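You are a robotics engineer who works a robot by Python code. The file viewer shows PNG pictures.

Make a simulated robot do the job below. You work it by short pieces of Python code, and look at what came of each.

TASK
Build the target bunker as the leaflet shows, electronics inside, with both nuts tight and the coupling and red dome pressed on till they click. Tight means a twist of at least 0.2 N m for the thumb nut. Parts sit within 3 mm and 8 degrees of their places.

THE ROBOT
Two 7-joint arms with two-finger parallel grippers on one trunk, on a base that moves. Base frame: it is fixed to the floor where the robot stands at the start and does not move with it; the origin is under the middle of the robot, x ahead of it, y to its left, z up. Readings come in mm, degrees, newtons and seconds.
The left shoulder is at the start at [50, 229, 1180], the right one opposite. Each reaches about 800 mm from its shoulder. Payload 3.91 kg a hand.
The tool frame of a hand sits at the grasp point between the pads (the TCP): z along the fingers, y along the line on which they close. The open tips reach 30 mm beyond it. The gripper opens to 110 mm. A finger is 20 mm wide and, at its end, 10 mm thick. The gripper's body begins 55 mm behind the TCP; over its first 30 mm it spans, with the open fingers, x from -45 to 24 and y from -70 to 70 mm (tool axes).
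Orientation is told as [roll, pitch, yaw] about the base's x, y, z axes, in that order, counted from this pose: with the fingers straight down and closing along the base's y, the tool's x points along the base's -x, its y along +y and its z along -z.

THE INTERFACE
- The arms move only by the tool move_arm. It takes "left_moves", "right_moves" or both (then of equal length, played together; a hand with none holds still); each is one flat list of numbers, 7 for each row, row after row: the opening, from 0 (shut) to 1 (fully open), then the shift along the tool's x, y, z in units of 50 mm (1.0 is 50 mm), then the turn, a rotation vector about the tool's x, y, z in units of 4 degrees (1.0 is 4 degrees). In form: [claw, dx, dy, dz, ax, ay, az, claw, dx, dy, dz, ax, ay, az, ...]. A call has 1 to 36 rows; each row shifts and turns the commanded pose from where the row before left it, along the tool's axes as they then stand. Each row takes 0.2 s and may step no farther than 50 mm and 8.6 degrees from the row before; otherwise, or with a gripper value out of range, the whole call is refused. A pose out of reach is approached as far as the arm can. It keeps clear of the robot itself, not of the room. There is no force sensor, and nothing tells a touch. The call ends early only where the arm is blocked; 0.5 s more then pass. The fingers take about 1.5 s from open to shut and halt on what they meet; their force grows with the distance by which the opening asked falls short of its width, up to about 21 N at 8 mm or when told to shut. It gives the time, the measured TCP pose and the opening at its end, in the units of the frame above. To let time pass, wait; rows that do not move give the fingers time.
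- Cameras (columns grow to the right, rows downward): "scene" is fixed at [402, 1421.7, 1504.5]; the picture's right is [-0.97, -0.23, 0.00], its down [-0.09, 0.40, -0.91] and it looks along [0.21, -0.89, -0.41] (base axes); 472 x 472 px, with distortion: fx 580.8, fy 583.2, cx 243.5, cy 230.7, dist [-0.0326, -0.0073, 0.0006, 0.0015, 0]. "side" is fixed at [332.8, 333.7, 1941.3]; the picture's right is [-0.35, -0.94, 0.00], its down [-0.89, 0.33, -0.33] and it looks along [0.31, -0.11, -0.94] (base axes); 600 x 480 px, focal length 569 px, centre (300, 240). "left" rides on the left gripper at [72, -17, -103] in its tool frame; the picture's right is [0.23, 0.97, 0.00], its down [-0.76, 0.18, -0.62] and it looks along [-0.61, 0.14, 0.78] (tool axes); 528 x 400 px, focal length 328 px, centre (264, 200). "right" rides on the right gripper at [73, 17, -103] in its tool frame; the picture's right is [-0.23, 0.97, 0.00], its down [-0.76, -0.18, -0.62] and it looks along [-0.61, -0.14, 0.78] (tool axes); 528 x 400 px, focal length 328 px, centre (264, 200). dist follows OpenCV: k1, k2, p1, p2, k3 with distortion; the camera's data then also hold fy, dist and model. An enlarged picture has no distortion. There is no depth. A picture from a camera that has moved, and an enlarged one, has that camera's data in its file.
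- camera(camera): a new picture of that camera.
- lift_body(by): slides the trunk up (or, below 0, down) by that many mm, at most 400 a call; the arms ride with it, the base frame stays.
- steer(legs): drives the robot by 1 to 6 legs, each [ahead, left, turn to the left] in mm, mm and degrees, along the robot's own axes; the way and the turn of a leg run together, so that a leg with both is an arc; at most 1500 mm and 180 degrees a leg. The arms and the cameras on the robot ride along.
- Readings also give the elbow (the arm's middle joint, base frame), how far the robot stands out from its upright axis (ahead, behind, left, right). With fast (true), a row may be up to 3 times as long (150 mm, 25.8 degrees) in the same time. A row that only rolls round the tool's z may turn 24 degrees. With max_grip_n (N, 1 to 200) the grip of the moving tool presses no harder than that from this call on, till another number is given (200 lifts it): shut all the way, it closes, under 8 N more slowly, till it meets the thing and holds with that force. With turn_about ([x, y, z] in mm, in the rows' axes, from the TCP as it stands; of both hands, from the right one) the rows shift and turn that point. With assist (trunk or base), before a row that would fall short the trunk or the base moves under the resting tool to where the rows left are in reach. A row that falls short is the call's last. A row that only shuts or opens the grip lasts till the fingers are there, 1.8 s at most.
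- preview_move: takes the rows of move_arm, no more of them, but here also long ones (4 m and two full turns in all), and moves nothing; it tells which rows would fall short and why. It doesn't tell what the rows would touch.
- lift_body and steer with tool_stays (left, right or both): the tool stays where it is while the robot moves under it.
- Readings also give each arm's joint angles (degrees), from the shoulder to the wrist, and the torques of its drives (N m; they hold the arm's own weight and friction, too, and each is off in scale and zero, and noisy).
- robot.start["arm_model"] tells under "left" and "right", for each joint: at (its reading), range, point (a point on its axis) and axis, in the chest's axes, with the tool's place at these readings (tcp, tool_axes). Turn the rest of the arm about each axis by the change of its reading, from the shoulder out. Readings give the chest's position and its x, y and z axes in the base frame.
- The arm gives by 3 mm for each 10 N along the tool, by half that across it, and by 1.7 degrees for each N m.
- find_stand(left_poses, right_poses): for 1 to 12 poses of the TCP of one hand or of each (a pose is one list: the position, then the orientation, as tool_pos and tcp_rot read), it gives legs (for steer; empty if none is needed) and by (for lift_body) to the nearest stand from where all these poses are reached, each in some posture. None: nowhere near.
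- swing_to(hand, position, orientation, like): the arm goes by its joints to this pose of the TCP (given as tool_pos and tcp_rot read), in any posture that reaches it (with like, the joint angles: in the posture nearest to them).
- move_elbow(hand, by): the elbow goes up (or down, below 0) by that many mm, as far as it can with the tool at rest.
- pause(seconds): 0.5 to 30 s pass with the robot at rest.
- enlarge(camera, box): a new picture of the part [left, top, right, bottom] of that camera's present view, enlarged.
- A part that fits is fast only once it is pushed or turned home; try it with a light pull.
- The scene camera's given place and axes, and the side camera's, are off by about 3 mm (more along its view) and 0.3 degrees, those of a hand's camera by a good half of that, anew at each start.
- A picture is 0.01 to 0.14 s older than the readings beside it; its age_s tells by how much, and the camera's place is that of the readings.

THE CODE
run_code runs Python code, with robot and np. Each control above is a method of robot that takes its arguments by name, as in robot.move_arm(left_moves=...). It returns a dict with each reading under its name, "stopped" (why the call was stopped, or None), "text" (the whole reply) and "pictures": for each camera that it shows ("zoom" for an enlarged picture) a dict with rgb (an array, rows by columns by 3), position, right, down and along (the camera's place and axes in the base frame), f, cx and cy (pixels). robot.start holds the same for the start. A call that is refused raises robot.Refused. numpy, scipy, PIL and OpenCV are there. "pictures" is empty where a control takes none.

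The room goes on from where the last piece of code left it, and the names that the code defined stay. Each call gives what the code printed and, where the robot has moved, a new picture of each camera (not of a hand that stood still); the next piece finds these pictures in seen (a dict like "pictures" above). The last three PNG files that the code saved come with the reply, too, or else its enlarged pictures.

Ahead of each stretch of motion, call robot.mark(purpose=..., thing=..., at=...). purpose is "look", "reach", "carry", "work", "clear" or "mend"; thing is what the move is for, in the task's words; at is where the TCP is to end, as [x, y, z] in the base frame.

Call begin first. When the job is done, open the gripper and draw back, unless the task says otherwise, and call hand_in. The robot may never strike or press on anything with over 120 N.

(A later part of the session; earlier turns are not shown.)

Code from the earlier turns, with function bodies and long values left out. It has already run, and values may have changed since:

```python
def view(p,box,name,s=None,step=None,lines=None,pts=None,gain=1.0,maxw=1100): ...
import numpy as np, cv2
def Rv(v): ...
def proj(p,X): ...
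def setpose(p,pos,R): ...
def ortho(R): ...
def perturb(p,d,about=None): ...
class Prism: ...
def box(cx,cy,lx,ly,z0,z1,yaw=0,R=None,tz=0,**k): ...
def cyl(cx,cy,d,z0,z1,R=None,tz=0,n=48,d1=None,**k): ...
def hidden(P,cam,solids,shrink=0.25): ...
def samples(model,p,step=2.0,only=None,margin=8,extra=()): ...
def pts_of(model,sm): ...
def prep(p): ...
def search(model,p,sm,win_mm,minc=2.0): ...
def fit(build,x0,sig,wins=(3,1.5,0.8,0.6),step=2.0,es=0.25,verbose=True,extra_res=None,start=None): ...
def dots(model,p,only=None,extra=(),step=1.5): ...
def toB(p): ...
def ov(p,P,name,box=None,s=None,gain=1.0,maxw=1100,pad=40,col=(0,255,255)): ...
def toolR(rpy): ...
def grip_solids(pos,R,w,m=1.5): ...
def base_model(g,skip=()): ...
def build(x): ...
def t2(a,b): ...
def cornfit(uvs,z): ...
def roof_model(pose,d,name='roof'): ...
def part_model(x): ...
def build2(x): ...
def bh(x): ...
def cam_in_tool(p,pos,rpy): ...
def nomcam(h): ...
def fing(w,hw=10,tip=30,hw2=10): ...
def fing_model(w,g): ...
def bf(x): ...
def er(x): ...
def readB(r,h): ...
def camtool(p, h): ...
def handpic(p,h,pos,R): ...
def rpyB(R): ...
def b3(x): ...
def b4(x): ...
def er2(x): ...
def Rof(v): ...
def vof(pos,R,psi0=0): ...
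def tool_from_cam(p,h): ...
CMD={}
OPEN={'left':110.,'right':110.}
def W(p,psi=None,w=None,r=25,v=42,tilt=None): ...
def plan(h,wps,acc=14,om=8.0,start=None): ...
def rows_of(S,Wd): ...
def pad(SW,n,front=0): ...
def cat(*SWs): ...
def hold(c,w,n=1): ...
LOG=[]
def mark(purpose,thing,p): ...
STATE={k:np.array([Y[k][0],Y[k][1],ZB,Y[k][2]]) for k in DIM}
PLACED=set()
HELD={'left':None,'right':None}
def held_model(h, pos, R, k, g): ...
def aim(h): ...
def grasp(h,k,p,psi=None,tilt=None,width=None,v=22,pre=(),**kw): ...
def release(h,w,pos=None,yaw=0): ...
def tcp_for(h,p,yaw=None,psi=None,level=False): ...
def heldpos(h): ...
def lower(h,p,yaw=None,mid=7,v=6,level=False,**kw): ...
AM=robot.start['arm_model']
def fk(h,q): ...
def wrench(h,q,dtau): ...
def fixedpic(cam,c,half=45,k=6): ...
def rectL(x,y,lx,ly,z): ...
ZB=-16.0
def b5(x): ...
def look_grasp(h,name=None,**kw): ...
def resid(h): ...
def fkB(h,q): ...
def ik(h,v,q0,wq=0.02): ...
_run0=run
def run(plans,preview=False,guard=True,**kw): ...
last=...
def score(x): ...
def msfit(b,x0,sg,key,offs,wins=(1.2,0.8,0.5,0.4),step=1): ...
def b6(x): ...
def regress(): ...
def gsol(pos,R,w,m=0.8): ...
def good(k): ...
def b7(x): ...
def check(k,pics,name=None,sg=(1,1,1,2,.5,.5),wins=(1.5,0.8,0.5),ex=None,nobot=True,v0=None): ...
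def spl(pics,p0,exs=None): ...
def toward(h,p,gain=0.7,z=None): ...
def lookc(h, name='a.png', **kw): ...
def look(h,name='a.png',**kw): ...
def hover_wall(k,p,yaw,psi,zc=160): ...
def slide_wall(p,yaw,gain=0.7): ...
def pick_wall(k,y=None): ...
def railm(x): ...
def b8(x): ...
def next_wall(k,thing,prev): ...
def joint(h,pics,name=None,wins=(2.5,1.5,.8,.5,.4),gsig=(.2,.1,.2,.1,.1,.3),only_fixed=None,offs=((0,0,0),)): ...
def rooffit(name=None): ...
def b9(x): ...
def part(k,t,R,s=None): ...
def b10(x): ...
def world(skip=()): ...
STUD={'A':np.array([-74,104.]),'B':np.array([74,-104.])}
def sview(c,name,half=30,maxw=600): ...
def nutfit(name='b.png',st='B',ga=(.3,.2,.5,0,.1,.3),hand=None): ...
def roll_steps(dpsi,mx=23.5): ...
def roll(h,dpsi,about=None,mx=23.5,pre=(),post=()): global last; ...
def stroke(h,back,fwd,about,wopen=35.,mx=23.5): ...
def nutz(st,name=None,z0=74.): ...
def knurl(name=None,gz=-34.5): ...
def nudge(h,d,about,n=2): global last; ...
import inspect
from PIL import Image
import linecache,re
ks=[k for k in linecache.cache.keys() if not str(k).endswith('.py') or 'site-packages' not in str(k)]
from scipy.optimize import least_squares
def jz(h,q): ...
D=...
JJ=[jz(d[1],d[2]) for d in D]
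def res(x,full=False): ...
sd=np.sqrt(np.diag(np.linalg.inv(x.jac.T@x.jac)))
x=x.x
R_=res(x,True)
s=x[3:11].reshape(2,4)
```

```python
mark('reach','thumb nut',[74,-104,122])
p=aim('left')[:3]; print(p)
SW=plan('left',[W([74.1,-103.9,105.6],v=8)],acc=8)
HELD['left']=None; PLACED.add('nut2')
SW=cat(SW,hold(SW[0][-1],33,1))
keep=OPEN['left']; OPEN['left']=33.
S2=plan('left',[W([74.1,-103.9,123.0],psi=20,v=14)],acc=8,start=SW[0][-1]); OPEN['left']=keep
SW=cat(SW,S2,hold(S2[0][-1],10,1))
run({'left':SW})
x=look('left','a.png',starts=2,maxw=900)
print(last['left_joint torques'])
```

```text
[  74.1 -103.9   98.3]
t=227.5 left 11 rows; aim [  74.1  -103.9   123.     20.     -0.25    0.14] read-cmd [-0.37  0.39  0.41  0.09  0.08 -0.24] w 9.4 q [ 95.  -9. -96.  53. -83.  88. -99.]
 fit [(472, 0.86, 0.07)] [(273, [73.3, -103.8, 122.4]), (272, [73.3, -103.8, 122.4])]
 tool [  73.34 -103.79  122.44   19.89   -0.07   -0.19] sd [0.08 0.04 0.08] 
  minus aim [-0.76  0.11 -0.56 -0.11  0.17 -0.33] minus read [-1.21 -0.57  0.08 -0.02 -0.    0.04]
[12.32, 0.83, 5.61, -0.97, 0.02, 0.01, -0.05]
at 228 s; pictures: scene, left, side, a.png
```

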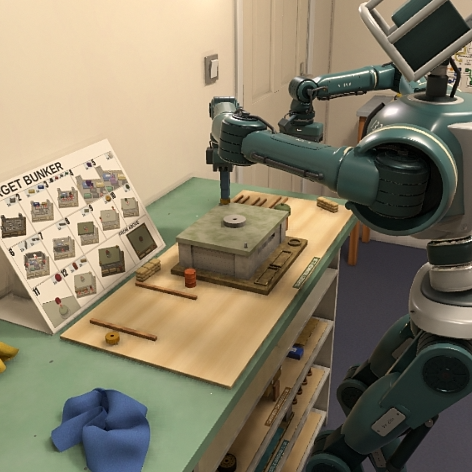

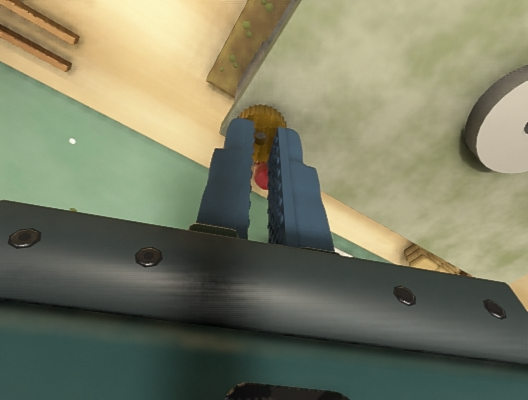

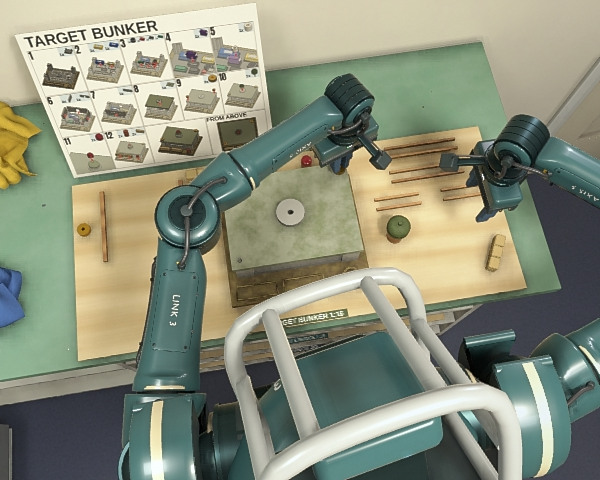

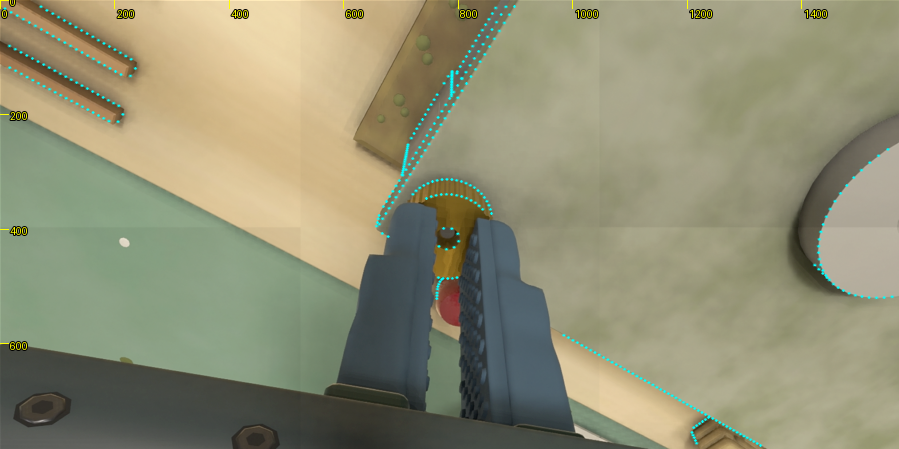

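```python
def kph(st,z0=72.3,name=None,half=50,n=2):
    c=np.array([*STUD[st],z0+9]); out=[]
    for _ in range(n):
        pc=fixedpic('scene',c,18); d=pc['position']-c; a0=np.degrees(np.arctan2(d[1],d[0]))
        an=np.radians(a0+np.arange(-half,half,.25)); val=0
        for z in np.arange(5.5,11.6,.5):
            uv=(proj(pc,np.c_[c[0]+12.7*np.cos(an),c[1]+12.7*np.sin(an),np.full(len(an),z0+z)])-.5).astype(np.float32)
            val=val+cv2.remap(pc['_g'],uv[:,:1],uv[:,1:],cv2.INTER_LINEAR)[:,0]
        s=np.log(val[:,0]+val[:,1]+1e-3); s=s-np.polyval(np.polyfit(an-an.mean(),s,3),an-an.mean())
        z=(s*np.hanning(len(s))*np.exp(30j*an)).mean(); out.append((round(float(np.degrees(np.angle(z))/30),2),round(float(abs(z)),3)))
    if name: view(pc,None,name,maxw=500)
    print(' knurl (fixed cam)',out); return np.mean([o[0] for o in out])
f0=kph('B',name='k0.png')
tF=np.array(last['left_joint torques']); rF=vof(*readB(last,'left'),CMD['left'][3])-CMD['left']
def pressed():
    t=np.array(last['left_joint torques']); j=jz('left',last['left_joint angles'])[1]; r=vof(*readB(last,'left'),CMD['left'][3])-CMD['left']-rF
    print(' F by drives %.1f %.1f'%(-(t-tF)[0]/j[0]/.74,-(t-tF)[2]/j[2]/.99),'give',r,'tq',t,'w',last['left_grip_width'])
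mark('work','thumb nut',[74,-104,119.3])
SW=plan('left',[W([74,-104,119.3],v=5,r=1),W([74,-104,119.3-15],v=6)],acc=5); run({'left':SW}); pressed()
f1=kph('B',name='k1.png')
```

```text
knurl (fixed cam) [(2.16, 0.007), (2.16, 0.007)]
t=228.7 left 5 rows; aim [  74.   -104.    104.3    19.89   -0.07   -0.19] read-cmd [-0.72  1.07 14.45  0.09  0.02 -0.37] w 9.5 q [ 94.  -9. -96.  52. -83.  87. -99.]
 F by drives 30.4 31.9 give [-0.35  0.67 14.04 -0.   -0.06 -0.13] tq [ 1.87 -1.56 -2.09  0.35  0.03 -0.24 -0.05] w 9.5
 knurl (fixed cam) [(1.56, 0.006), (1.57, 0.006)]
at 229 s; pictures: scene, left, side, k0.png, k1.png
```

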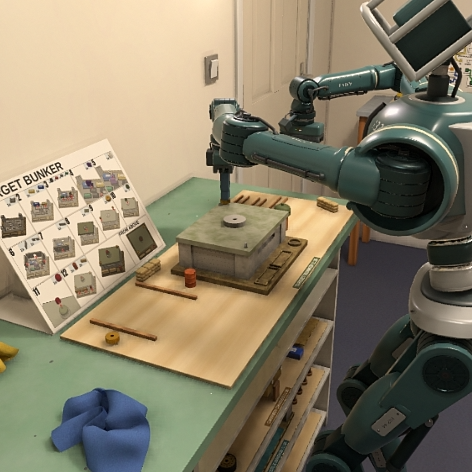

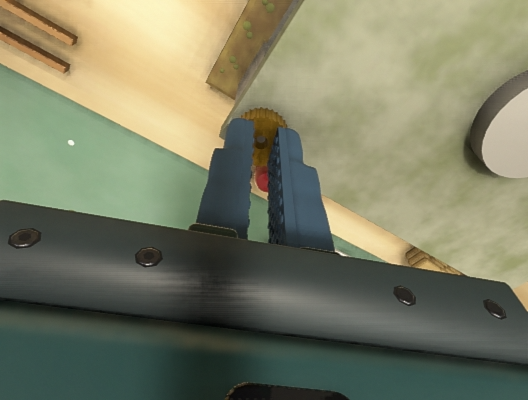

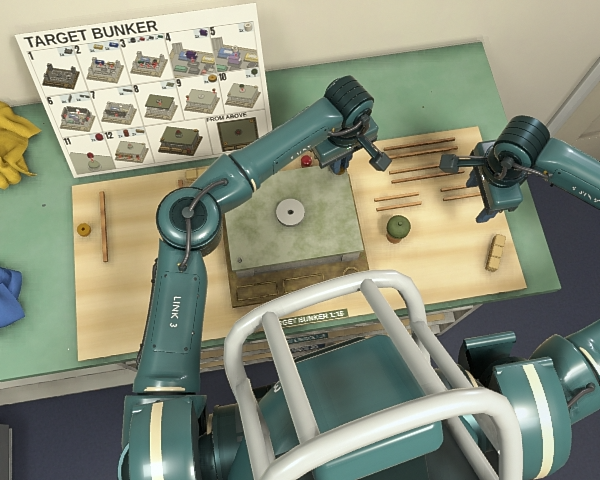

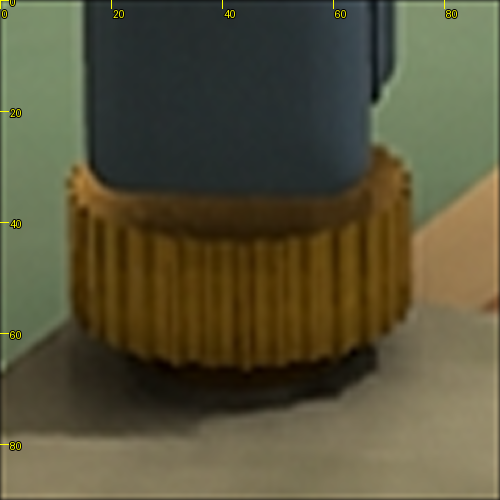

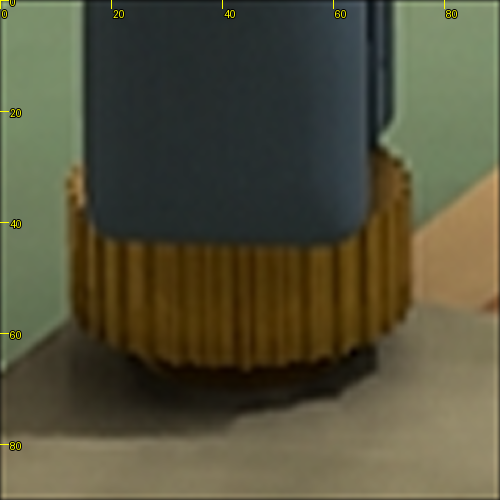

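```python
def kph(st,z0=72.3,name=None,half=60):
    c=np.array([*STUD[st],z0+9]); pc=fixedpic('scene',c,18); d=pc['position']-c; a0=np.degrees(np.arctan2(d[1],d[0]))
    an=np.radians(a0+np.arange(-half,half,.25)); val=0
    for z in np.arange(5.2,9.3,.4):
        uv=(proj(pc,np.c_[c[0]+12.7*np.cos(an),c[1]+12.7*np.sin(an),np.full(len(an),z0+z)])-.5).astype(np.float32)
        val=val+cv2.remap(pc['_g'],uv[:,:1],uv[:,1:],cv2.INTER_LINEAR)[:,0]
    s=np.log(val[:,0]+val[:,1]+1e-3); s=s-np.polyval(np.polyfit(an-an.mean(),s,3),an-an.mean())
    if name: view(pc,None,name,maxw=500)
    return s
def kshift(s0,s1):
    w=np.hanning(len(s0)); sh=np.arange(-32,17); cc=np.array([(w*s0*np.roll(s1,-k)).sum() for k in sh])/np.sqrt((w*s0*s0).sum()*(w*s1*s1).sum())
    i=int(np.argmax(cc)); print(' nut turned (mod 12) %.2f deg, corr %.2f'%(sh[i]*.25,cc[i])); return sh[i]*.25
s0=kph('B')
roll('left',-20,None,mx=8); pressed()
s1=kph('B',name='k1.png'); kshift(s0,s1)
```

```text
t=230.0 psi -0.1 read-cmd [-3.22 -2.37 13.55  0.49  0.    0.12] w 9.5 q7 -118.4 tq7 -0.19
 F by drives 26.3 34.6 give [-2.84 -2.76 13.14  0.4  -0.08  0.35] tq [ 3.34  1.66 -2.76 -0.85 -1.43 -0.55 -0.19] w 9.5
 nut turned (mod 12) -0.25 deg, corr 0.93
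at 230 s; pictures: scene, left, side, k1.png
```

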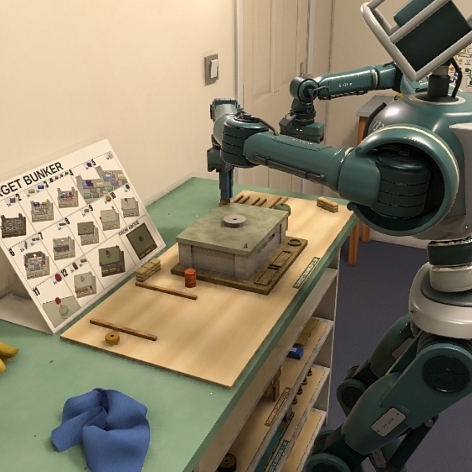

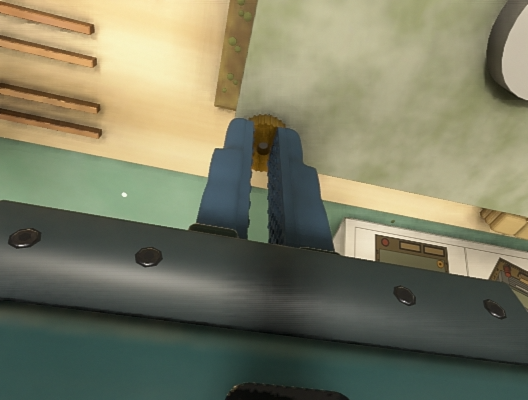

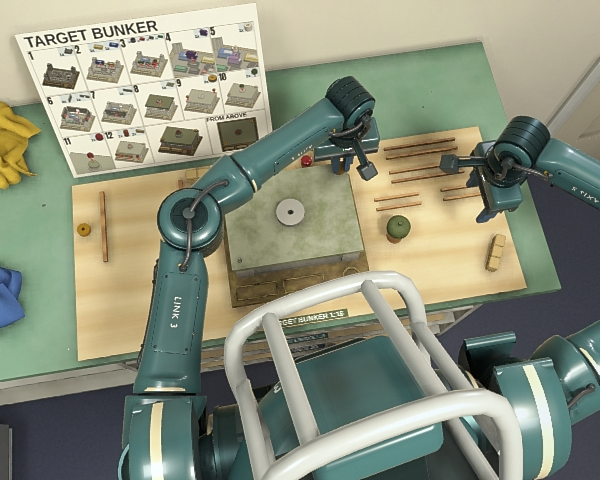

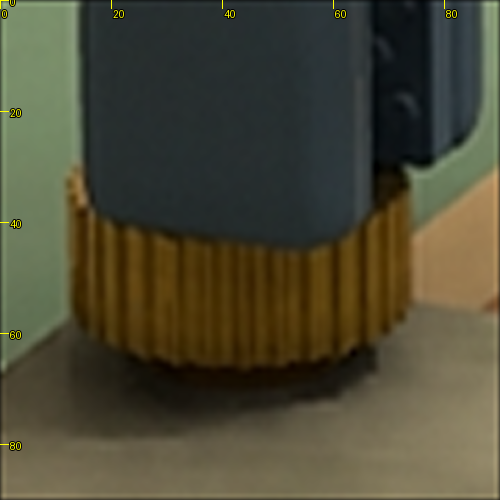

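```python
a=aim('left'); 
SW=plan('left',[W(a[:3]+[0.5,0.5,-9.5],v=6,r=1),W(a[:3]+[2,2.5,-9.5],psi=a[3]-20,v=6)],acc=6,om=7); run({'left':SW}); pressed()
s2=kph('B',name='k1.png'); kshift(s0,s2)
```

```text
t=231.7 left 7 rows; aim [  76.   -101.5    94.8   -20.11   -0.07   -0.19] read-cmd [-6.97 -3.17 23.15  1.09  0.11  0.05] w 8.3 q [  93.   -9.  -95.   52.  -84.   88. -138.]
 F by drives 45.4 57.0 give [-6.6  -3.56 22.74  1.    0.02  0.29] tq [-3.19  4.88 -8.17 -2.79 -3.4  -1.23 -0.43] w 8.3
 nut turned (mod 12) 4.00 deg, corr 0.78
at 232 s; pictures: scene, left, side, k1.png
```

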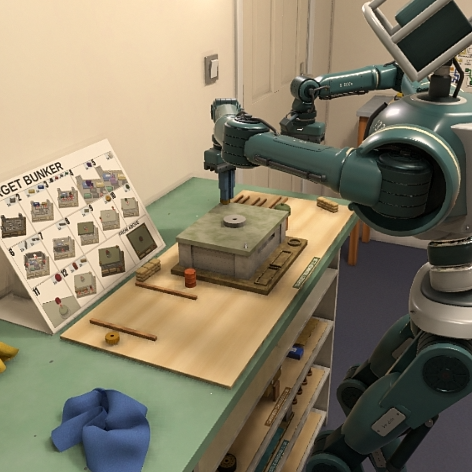

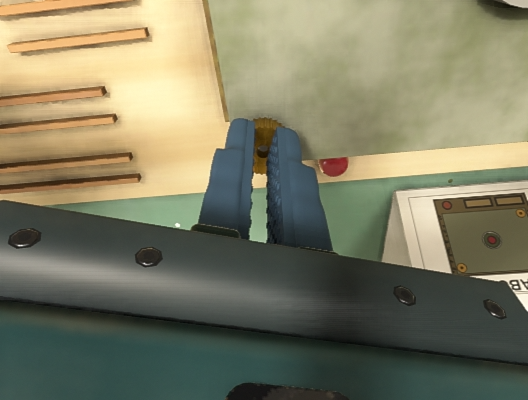

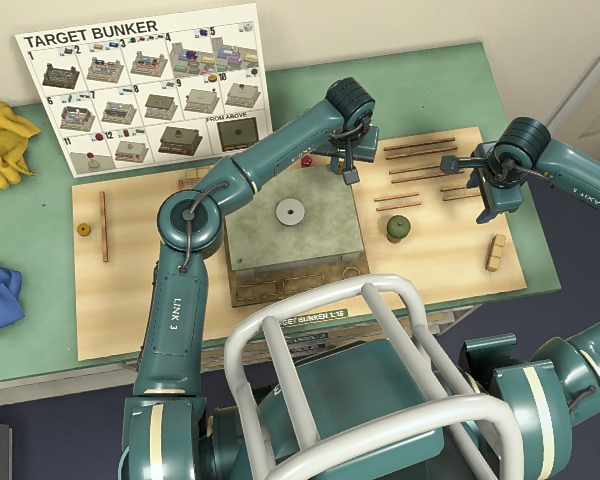

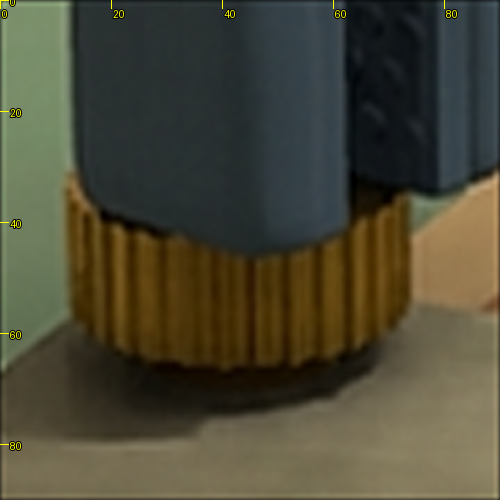

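```python
a=aim('left'); n1=STATE['nut1']
mark('clear','thumb nut',[70,-105,135])
SW=plan('left',[W([70.5,-104.5,120],psi=a[3]+1,v=9,r=2),W([70.5,-104.5,128],v=12)],acc=8); run({'left':SW})
mark('reach','thumb nut',[n1[0],n1[1],19])
SW=plan('left',[W([70,-90,150],psi=-8,w=36,r=15),W([n1[0],n1[1]-40,130],psi=108,r=50),W([n1[0],n1[1],47],psi=130)]); print(len(SW[1]))
run({'left':SW})
s3=kph('B',name='k1.png'); kshift(s2,s3); nutz('B',None,72.3)
x=look('left','a.png',free=['nut1'],starts=3,maxw=900); print(STATE['nut1'])
```

```text
t=233.0 left 5 rows; aim [  70.5  -104.5   128.    -19.11   -0.07   -0.19] read-cmd [ 0.06 -0.69  0.35 -0.21  0.05  0.18] w 9.1 q [  95.   -9.  -94.   54.  -83.   89. -137.]
21
t=237.5 left 21 rows; aim [ 64.13 405.51  47.   130.    -0.07  -0.19] read-cmd [-1.89  0.54 -0.15  0.19  0.11 -0.19] w 36.0 q [  93.   60. -106.   79.  -86.   77.  -32.]
 nut turned (mod 12) -1.00 deg, corr 0.59
 nut x,z [73.82 73.51] [(146, 0.21, 0.368)]
 fit [(107, 0.79, 0.166)] [(26, [63.6, 405.8, 46.5]), (26, [63.6, 405.8, 46.5]), (27, [63.6, 405.8, 46.5])]
 tool [ 63.58 405.75  46.49 130.19  -0.22  -0.27] sd [0.85 0.85 0.68] 
  minus aim [-0.54  0.24 -0.51  0.19 -0.15 -0.08] minus read [ 0.49 -0.18  0.45 -0.   -0.   -0.  ]
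  nut1 [ 64.14 405.5  -16.     0.  ] change [ 0.01 -0.01  0.    0.  ]
[ 64.14 405.5  -16.     0.  ]
at 238 s; pictures: scene, right, left, side, k1.png, a.png
```

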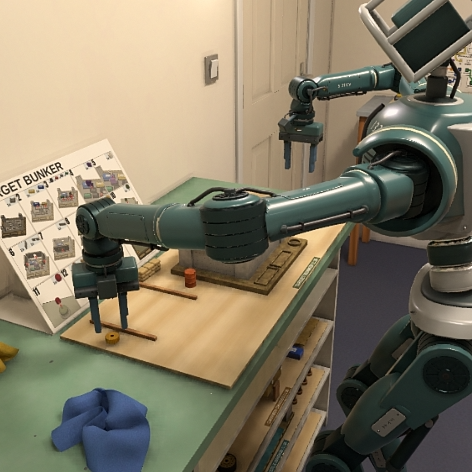

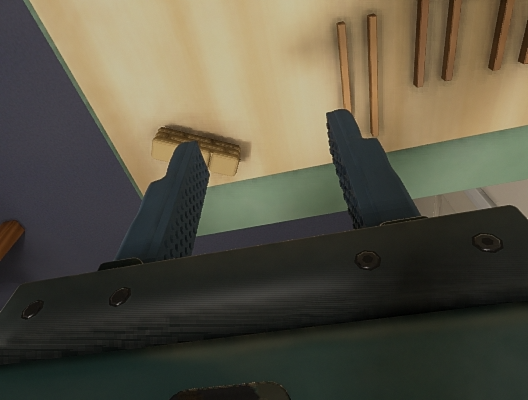

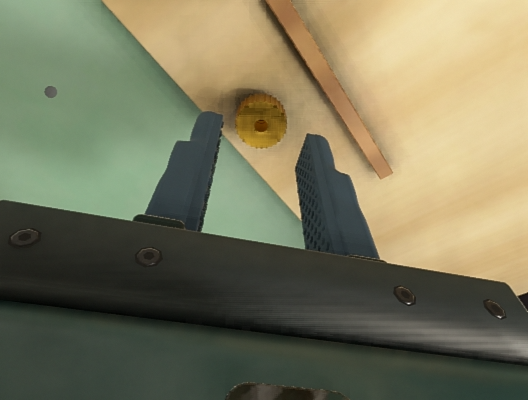

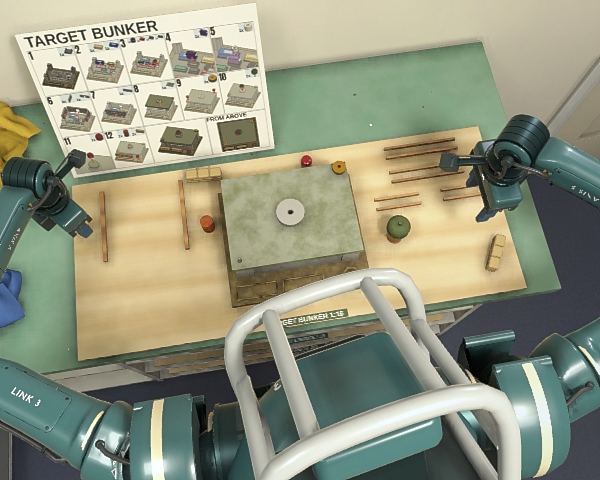

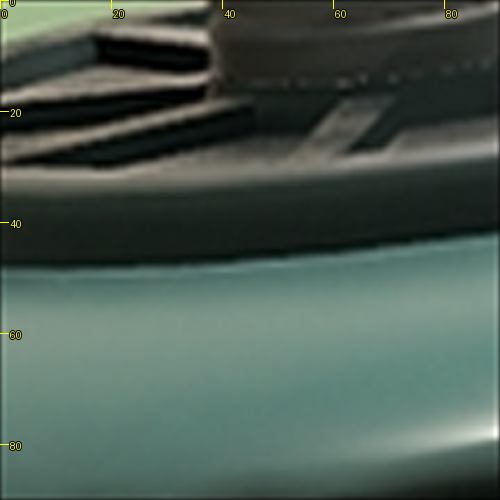

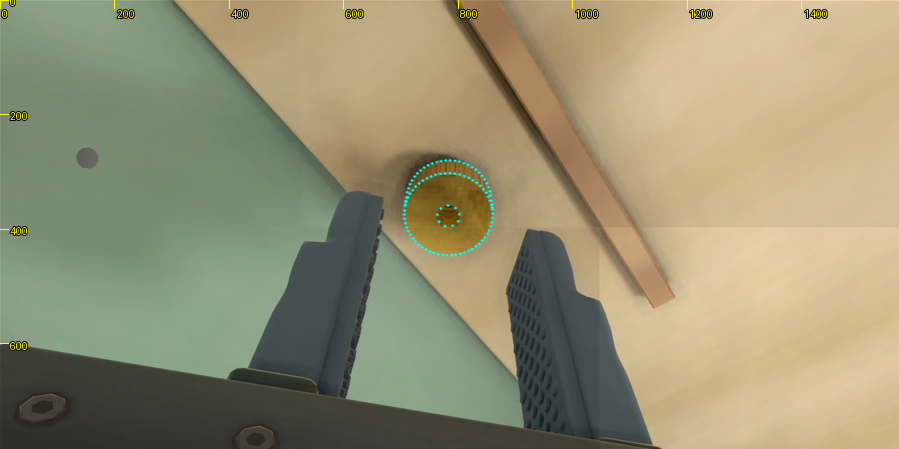

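```python
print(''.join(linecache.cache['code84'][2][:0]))
n1=STATE['nut1']
grasp('left','nut1',[n1[0],n1[1],ZB+35],tilt=[0,0],width=25.65)
mark('carry','thumb nut',[-74,104,111])
SW=plan('left',[W([n1[0],n1[1],100],psi=145,r=40),W([-60,150,150],psi=245,r=30),W([-74,104,129],psi=265)]); print(len(SW[1]))
run({'left':cat(SW,hold(SW[0][-1],0,1))})
x=look('left','a.png',gsig=(.5,.2,.6,0,.1,.3),starts=3,maxw=1100); print(last['left_joint angles'],last['left_joint torques'])
```

```text
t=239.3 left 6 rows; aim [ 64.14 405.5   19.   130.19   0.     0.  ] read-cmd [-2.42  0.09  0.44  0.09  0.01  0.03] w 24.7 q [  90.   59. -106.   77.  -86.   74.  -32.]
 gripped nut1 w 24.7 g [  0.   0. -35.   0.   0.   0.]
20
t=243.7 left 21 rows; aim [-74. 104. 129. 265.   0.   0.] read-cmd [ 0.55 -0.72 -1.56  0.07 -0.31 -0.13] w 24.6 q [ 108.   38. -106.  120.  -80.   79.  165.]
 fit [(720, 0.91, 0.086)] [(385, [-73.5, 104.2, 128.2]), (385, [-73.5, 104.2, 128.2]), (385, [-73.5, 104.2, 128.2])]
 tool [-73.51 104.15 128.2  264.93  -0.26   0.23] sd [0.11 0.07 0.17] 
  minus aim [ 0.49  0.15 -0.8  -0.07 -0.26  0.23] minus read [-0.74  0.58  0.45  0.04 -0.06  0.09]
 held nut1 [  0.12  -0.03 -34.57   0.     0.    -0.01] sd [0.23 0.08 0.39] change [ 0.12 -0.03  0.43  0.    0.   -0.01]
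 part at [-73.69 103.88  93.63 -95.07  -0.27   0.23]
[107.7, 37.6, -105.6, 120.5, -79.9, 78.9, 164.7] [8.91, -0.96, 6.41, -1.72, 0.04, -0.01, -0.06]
at 244 s; pictures: scene, left, side, a.png
```

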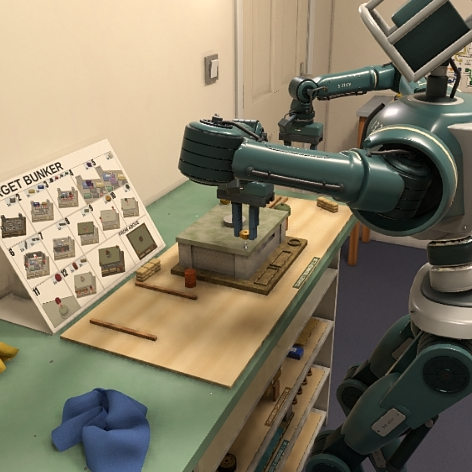

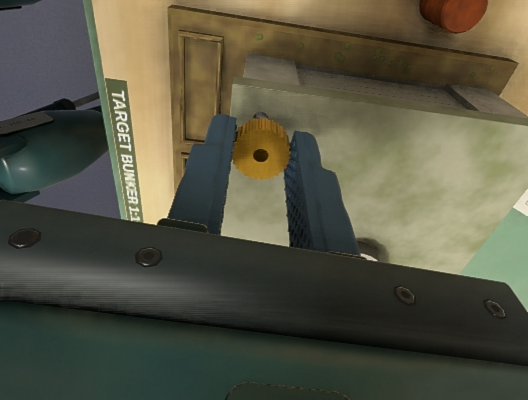

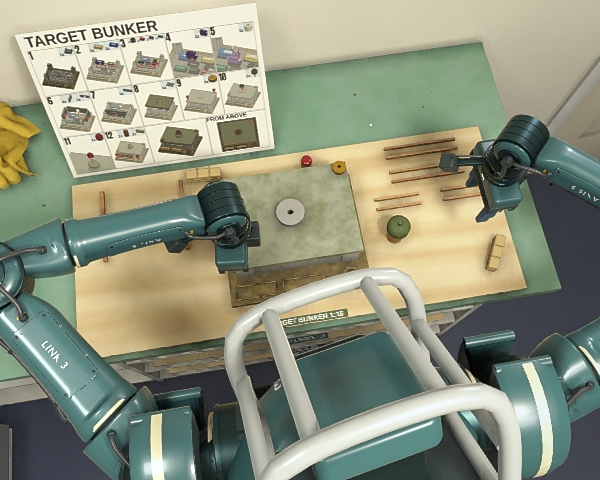

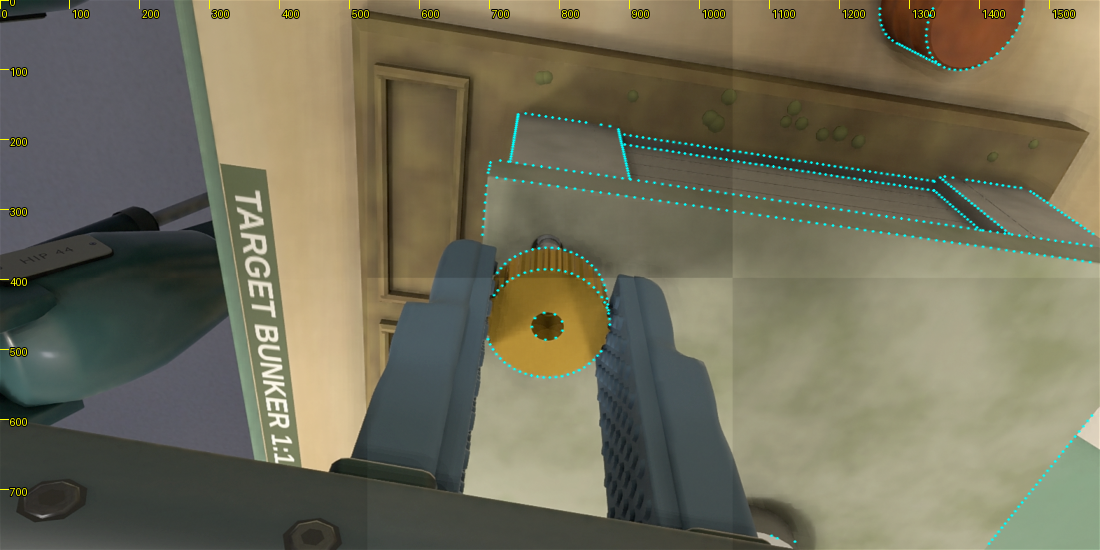

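```python
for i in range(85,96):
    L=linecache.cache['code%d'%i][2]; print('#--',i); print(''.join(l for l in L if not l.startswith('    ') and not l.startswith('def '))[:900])
pc=fixedpic('scene',np.array([-74,104,90.]),30)
x=joint('left',[pc],'b.png',gsig=(.3,.2,.5,0,.1,.3),wins=(1.5,.8,.5,.4),offs=[(0,0,0),(0,0,.8)])
print(AM['left']['range'])
```

```text
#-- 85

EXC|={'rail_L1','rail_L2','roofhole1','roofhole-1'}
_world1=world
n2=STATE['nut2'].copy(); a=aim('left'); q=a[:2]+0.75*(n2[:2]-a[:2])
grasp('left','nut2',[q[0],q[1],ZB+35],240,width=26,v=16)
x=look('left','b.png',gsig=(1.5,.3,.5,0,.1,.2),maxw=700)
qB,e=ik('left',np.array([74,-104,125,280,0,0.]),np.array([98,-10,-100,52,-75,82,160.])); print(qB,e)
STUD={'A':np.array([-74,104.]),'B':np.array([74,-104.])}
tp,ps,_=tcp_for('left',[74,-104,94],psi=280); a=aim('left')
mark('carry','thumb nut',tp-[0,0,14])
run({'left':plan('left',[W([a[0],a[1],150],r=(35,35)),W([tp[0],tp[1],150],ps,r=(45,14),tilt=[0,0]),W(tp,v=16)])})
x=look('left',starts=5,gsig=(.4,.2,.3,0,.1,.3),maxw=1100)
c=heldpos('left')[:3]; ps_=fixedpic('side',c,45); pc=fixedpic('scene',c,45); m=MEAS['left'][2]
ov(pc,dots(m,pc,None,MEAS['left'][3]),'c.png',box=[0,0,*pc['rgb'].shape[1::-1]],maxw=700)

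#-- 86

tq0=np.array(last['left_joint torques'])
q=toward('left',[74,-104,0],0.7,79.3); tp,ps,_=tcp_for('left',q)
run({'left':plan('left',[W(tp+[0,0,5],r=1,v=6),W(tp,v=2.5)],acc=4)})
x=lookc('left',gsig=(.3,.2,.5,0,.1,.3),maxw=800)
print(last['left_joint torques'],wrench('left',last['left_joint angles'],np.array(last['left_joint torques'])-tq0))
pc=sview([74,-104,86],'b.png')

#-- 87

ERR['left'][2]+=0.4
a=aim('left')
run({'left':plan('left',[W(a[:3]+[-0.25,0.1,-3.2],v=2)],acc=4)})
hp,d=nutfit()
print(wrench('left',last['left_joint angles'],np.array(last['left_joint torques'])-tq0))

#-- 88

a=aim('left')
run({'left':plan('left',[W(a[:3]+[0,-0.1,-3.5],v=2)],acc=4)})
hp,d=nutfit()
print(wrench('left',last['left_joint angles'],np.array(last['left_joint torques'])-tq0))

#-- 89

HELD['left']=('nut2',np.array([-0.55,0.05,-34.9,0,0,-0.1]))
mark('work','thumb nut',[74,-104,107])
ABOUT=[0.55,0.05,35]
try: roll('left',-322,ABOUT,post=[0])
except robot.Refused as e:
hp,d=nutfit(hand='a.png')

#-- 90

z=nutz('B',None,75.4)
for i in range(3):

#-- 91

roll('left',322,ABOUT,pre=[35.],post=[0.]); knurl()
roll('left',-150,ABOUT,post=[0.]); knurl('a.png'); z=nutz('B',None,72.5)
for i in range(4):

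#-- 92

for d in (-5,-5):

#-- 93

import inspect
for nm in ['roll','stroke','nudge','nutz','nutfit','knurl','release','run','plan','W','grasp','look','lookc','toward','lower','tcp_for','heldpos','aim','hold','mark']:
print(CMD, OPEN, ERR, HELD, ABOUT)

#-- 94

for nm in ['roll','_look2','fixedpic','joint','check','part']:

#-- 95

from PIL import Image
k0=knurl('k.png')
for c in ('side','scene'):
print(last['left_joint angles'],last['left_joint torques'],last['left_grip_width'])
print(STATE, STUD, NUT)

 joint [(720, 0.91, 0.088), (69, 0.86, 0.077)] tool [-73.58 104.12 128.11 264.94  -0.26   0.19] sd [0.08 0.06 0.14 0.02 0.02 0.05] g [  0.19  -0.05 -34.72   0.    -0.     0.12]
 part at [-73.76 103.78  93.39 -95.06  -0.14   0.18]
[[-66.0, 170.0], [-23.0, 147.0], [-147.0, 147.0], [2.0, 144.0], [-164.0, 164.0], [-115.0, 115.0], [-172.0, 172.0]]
at 244 s; pictures: b.png
```

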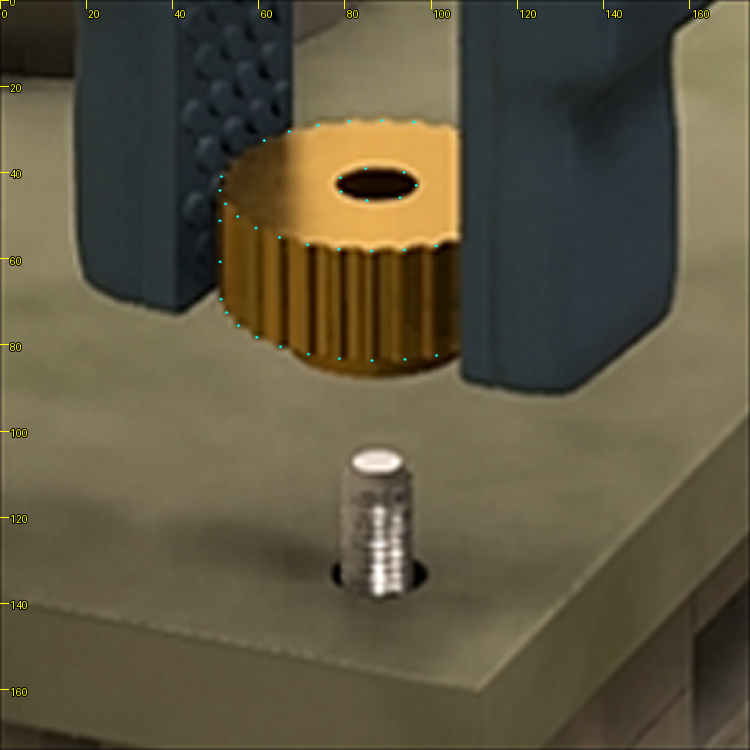

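```python
tF=np.array(last['left_joint torques']); rF=vof(*readB(last,'left'),CMD['left'][3])-CMD['left']
q=toward('left',[-74,104,0],0.8,73.2); tp,ps,_=tcp_for('left',q)
run({'left':plan('left',[W(tp+[0,0,10.5],r=1,v=6,tilt=[0,0]),W(tp,v=3)],acc=4)}); pressed()
hp,d=nutfit('b.png','A'); print(hp)
```

```text
t=245.2 left 7 rows; aim [-73.77 104.3  107.91 264.94   0.     0.  ] read-cmd [-1.04 -0.13  2.43  0.17  0.06  0.31] w 24.7 q [ 106.   37. -107.  120.  -82.   78.  165.]
 F by drives 7.1 5.5 give [-1.59  0.6   3.99  0.1   0.36  0.43] tq [ 7.24 -1.99  4.9  -1.11 -0.46 -0.25 -0.03] w 24.7
 fit [(669, 0.87, 0.094)] [(330, [-73.6, 104.3, 111.7]), (330, [-73.6, 104.3, 111.7])]
 tool [-73.59 104.26 111.7  264.86   0.24   0.47] sd [0.09 0.08 0.18] 
  minus aim [ 0.18 -0.04  0.8  -0.08  0.24  0.47] minus read [ 0.68  0.31  1.14 -0.05 -0.12  0.04]
 held nut1 [  0.03  -0.08 -34.67   0.     0.     0.04] sd [0.19 0.07 0.33] change [-0.16 -0.03  0.05  0.    0.   -0.08]
 part at [-73.96 104.38  77.03 -95.14   0.28   0.47]
  give [ 0.18 -0.04  3.79] turn [-0.08  0.24  0.47] -> about 13 N
 joint [(669, 0.88, 0.098), (69, 0.93, 0.058)] tool [-73.66 104.24 111.53 264.87   0.23   0.41] sd [0.08 0.07 0.15 0.02 0.03 0.06] g [  0.2   -0.05 -35.14   0.     0.01   0.04]
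 part at [-73.98 104.18  76.39 -95.13   0.26   0.4 ]
give [ 0.11 -0.06  3.61 -0.07  0.23  0.41] tq [7.24, -1.99, 4.9, -1.11, -0.46, -0.25, -0.03] w 24.7
[-73.98 104.18  76.39 -95.13   0.26   0.4 ]
at 245 s; pictures: scene, left, side, b.png
```

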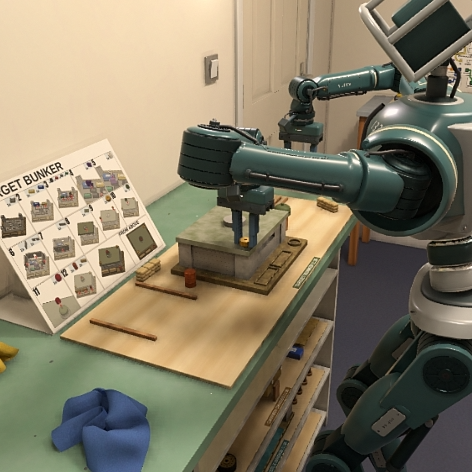

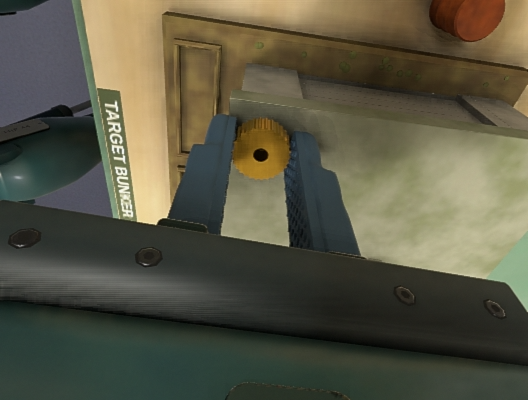

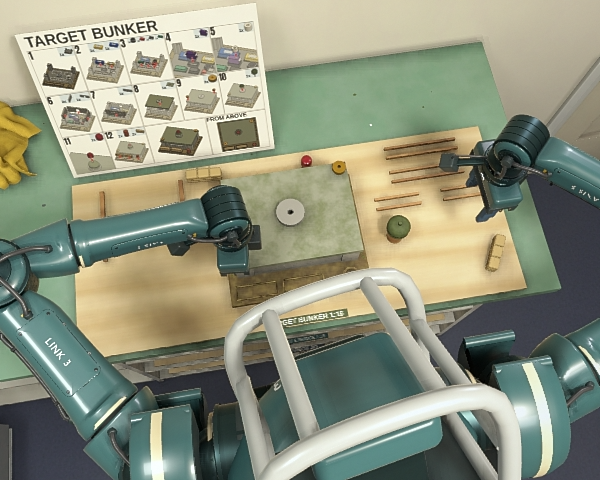

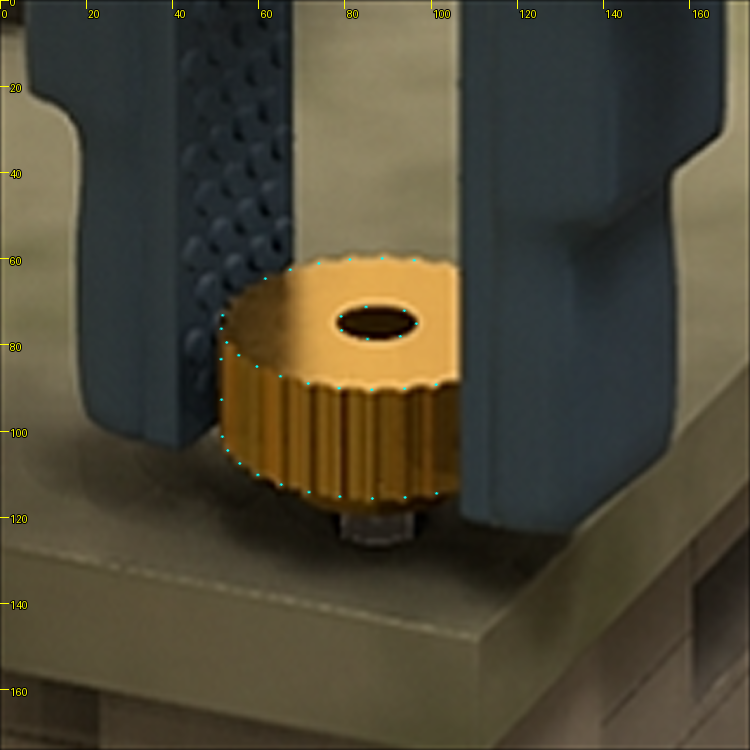

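```python
mark('work','thumb nut',[-74,104,107.5])
roll('left',-326,None,post=[0.]); pressed()
z=nutz('A','z.png',75.5)
```

```text
t=248.8 psi -61.2 read-cmd [-0.74 -0.07  1.43  0.37  0.08 -0.1 ] w 24.6 q7 -159.7 tq7 -0.09
 F by drives 1.5 0.2 give [-1.29  0.66  2.99  0.3   0.39  0.03] tq [ 8.56  0.54  6.34 -1.09 -0.89 -0.04 -0.09] w 24.6
 nut x,z [-73.78  75.42] [(106, 0.99, 0.05)]
at 249 s; pictures: scene, left, side, z.png
```

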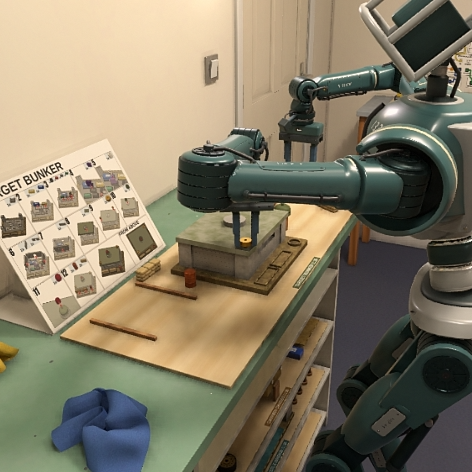

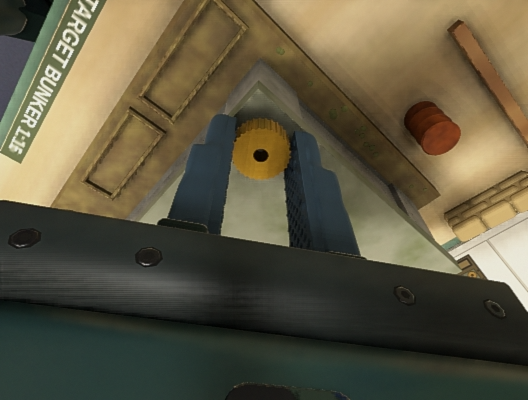

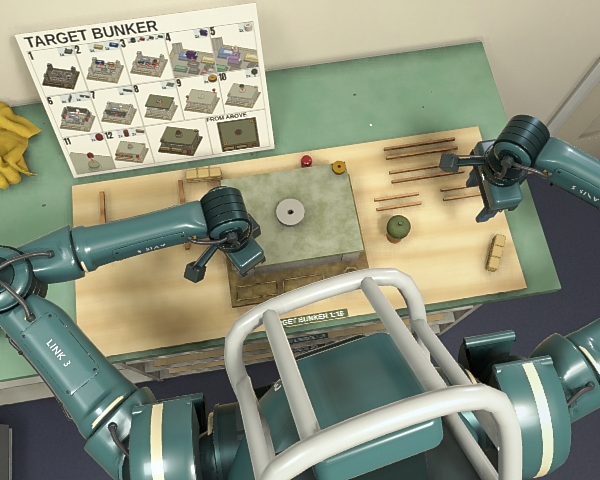

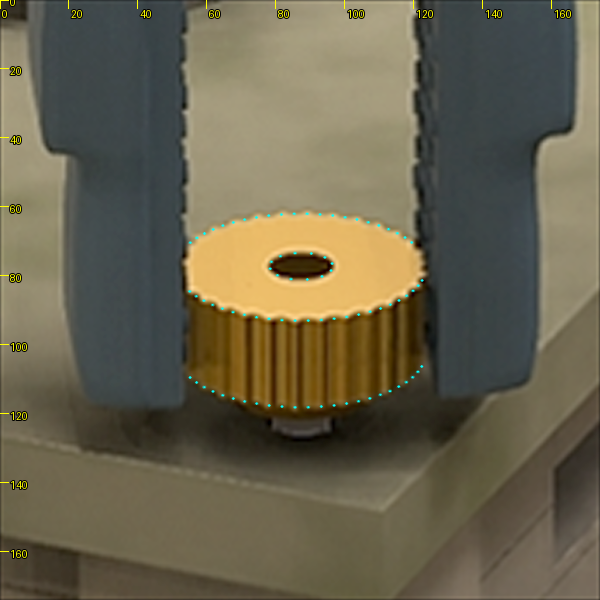

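```python
for i in range(3):
    stroke('left',326,326,None)
    z2=nutz('A','z.png',z-0.9); 
    if abs(z-z2-0.9)>0.35: print('odd'); z=z2; break
    z=z2
```

```text
t=253.4 psi 264.8 read-cmd [-0.76 -0.48 -0.07 -0.13 -0.07  0.01] w 24.7 q7 165.3 tq7 -0.08
t=257.4 psi -61.2 read-cmd [-0.82 -0.7  -0.67  0.17 -0.06 -0.06] w 24.7 q7 -159.6 tq7 -0.01
 nut x,z [-73.72  74.51] [(107, 1.0, 0.046)]
t=262.4 psi 264.8 read-cmd [-1.04 -0.64  0.53  0.17 -0.15  0.22] w 24.3 q7 165.2 tq7 -0.02
t=266.0 psi -61.2 read-cmd [-0.52  0.89 -0.47 -0.13 -0.14 -0.11] w 24.3 q7 -160.0 tq7 -0.07
 nut x,z [-73.71  73.61] [(103, 1.0, 0.035)]
t=271.0 psi 264.8 read-cmd [-0.08 -0.35  1.03 -0.03  0.02 -0.09] w 24.3 q7 165.5 tq7 -0.05
t=274.5 psi -61.2 read-cmd [ 0.61 -0.73  0.63  0.17 -0.02  0.08] w 24.3 q7 -159.8 tq7 -0.07
 nut x,z [-73.64  72.7 ] [(103, 1.0, 0.031)]
at 275 s; pictures: scene, side, z.png
```

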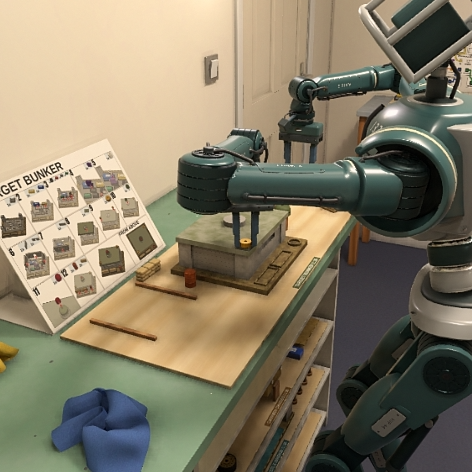

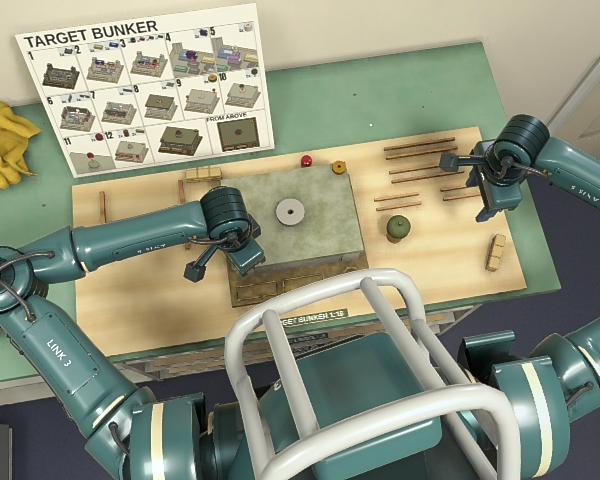

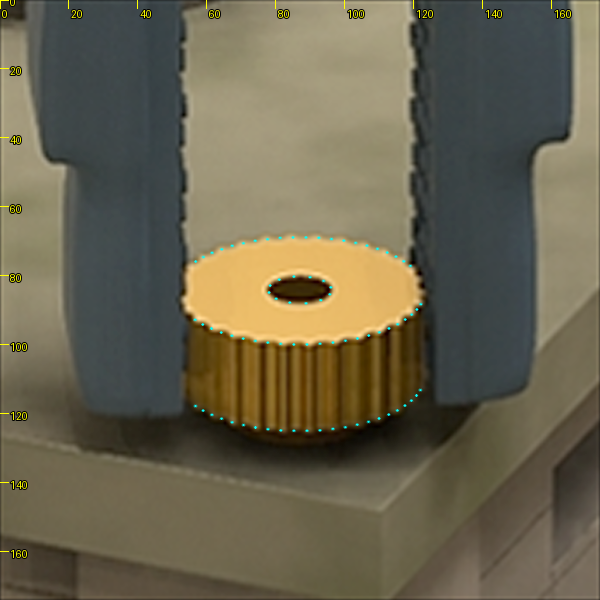

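```python
stroke('left',270,205,None)
print(last['left_joint torques']); z=nutz('A','z.png',72.3)
```

```text
t=279.1 psi 208.8 read-cmd [ 0.83 -0.28  1.03  0.27 -0.11  0.25] w 24.3 q7 109.6 tq7 -0.02
t=282.1 psi 3.8 read-cmd [ 0.56  0.59  1.63  0.17 -0.16 -0.26] w 24.3 q7 -94.9 tq7 -0.03
[8.32, -1.4, 5.72, -1.02, -0.23, 0.04, -0.03]
 nut x,z [-73.8  72.4] [(36, 0.86, 0.05)]
at 282 s; pictures: scene, left, side, z.png
```

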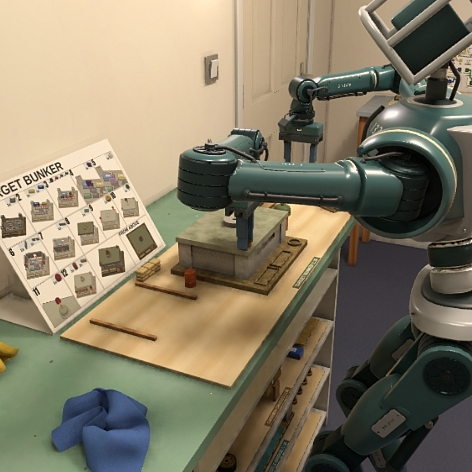

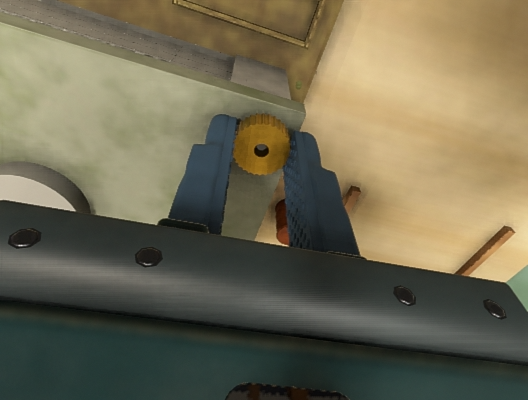

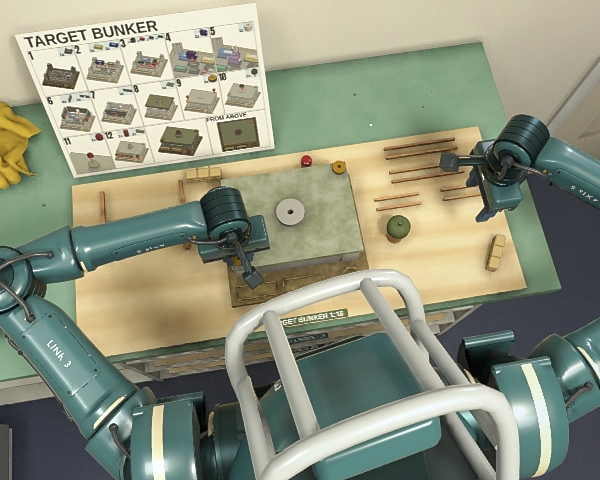

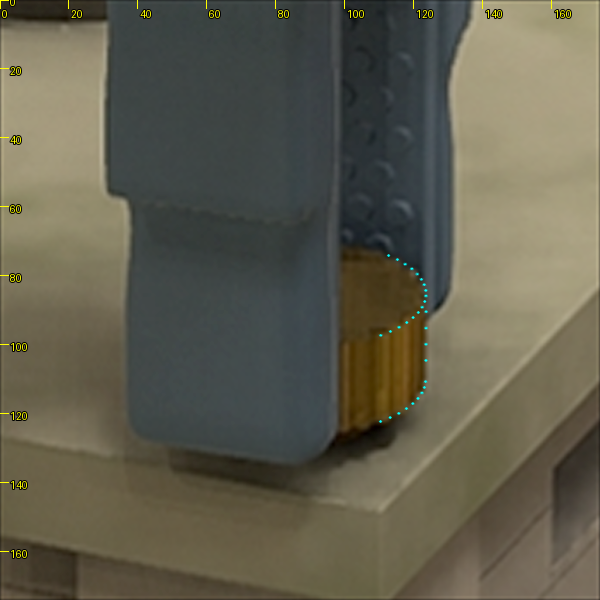

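```python
kA=knurl(None,gz=-36.5)
roll('left',-31,None,mx=12); print(last['left_joint torques'])
kB=knurl('k.png',gz=-36.5); z=nutz('A','z.png',72.3)
```

```text
knurl phase [(-2.7, 80.8), (-2.03, 9.4)] centre [-1.17 -0.06]
t=283.3 psi -27.2 read-cmd [ 0.72 -1.82 -0.37  0.47 -0.19  0.11] w 24.5 q7 -125.6 tq7 -0.17
[8.83, -0.02, 6.68, 0.2, -0.14, 0.0, -0.17]
 knurl phase [(3.81, 66.4), (4.28, 8.9)] centre [-0.28  0.03]
 nut x,z [-73.5   72.26] [(77, 0.91, 0.048)]
at 283 s; pictures: scene, left, side, k.png, z.png
```

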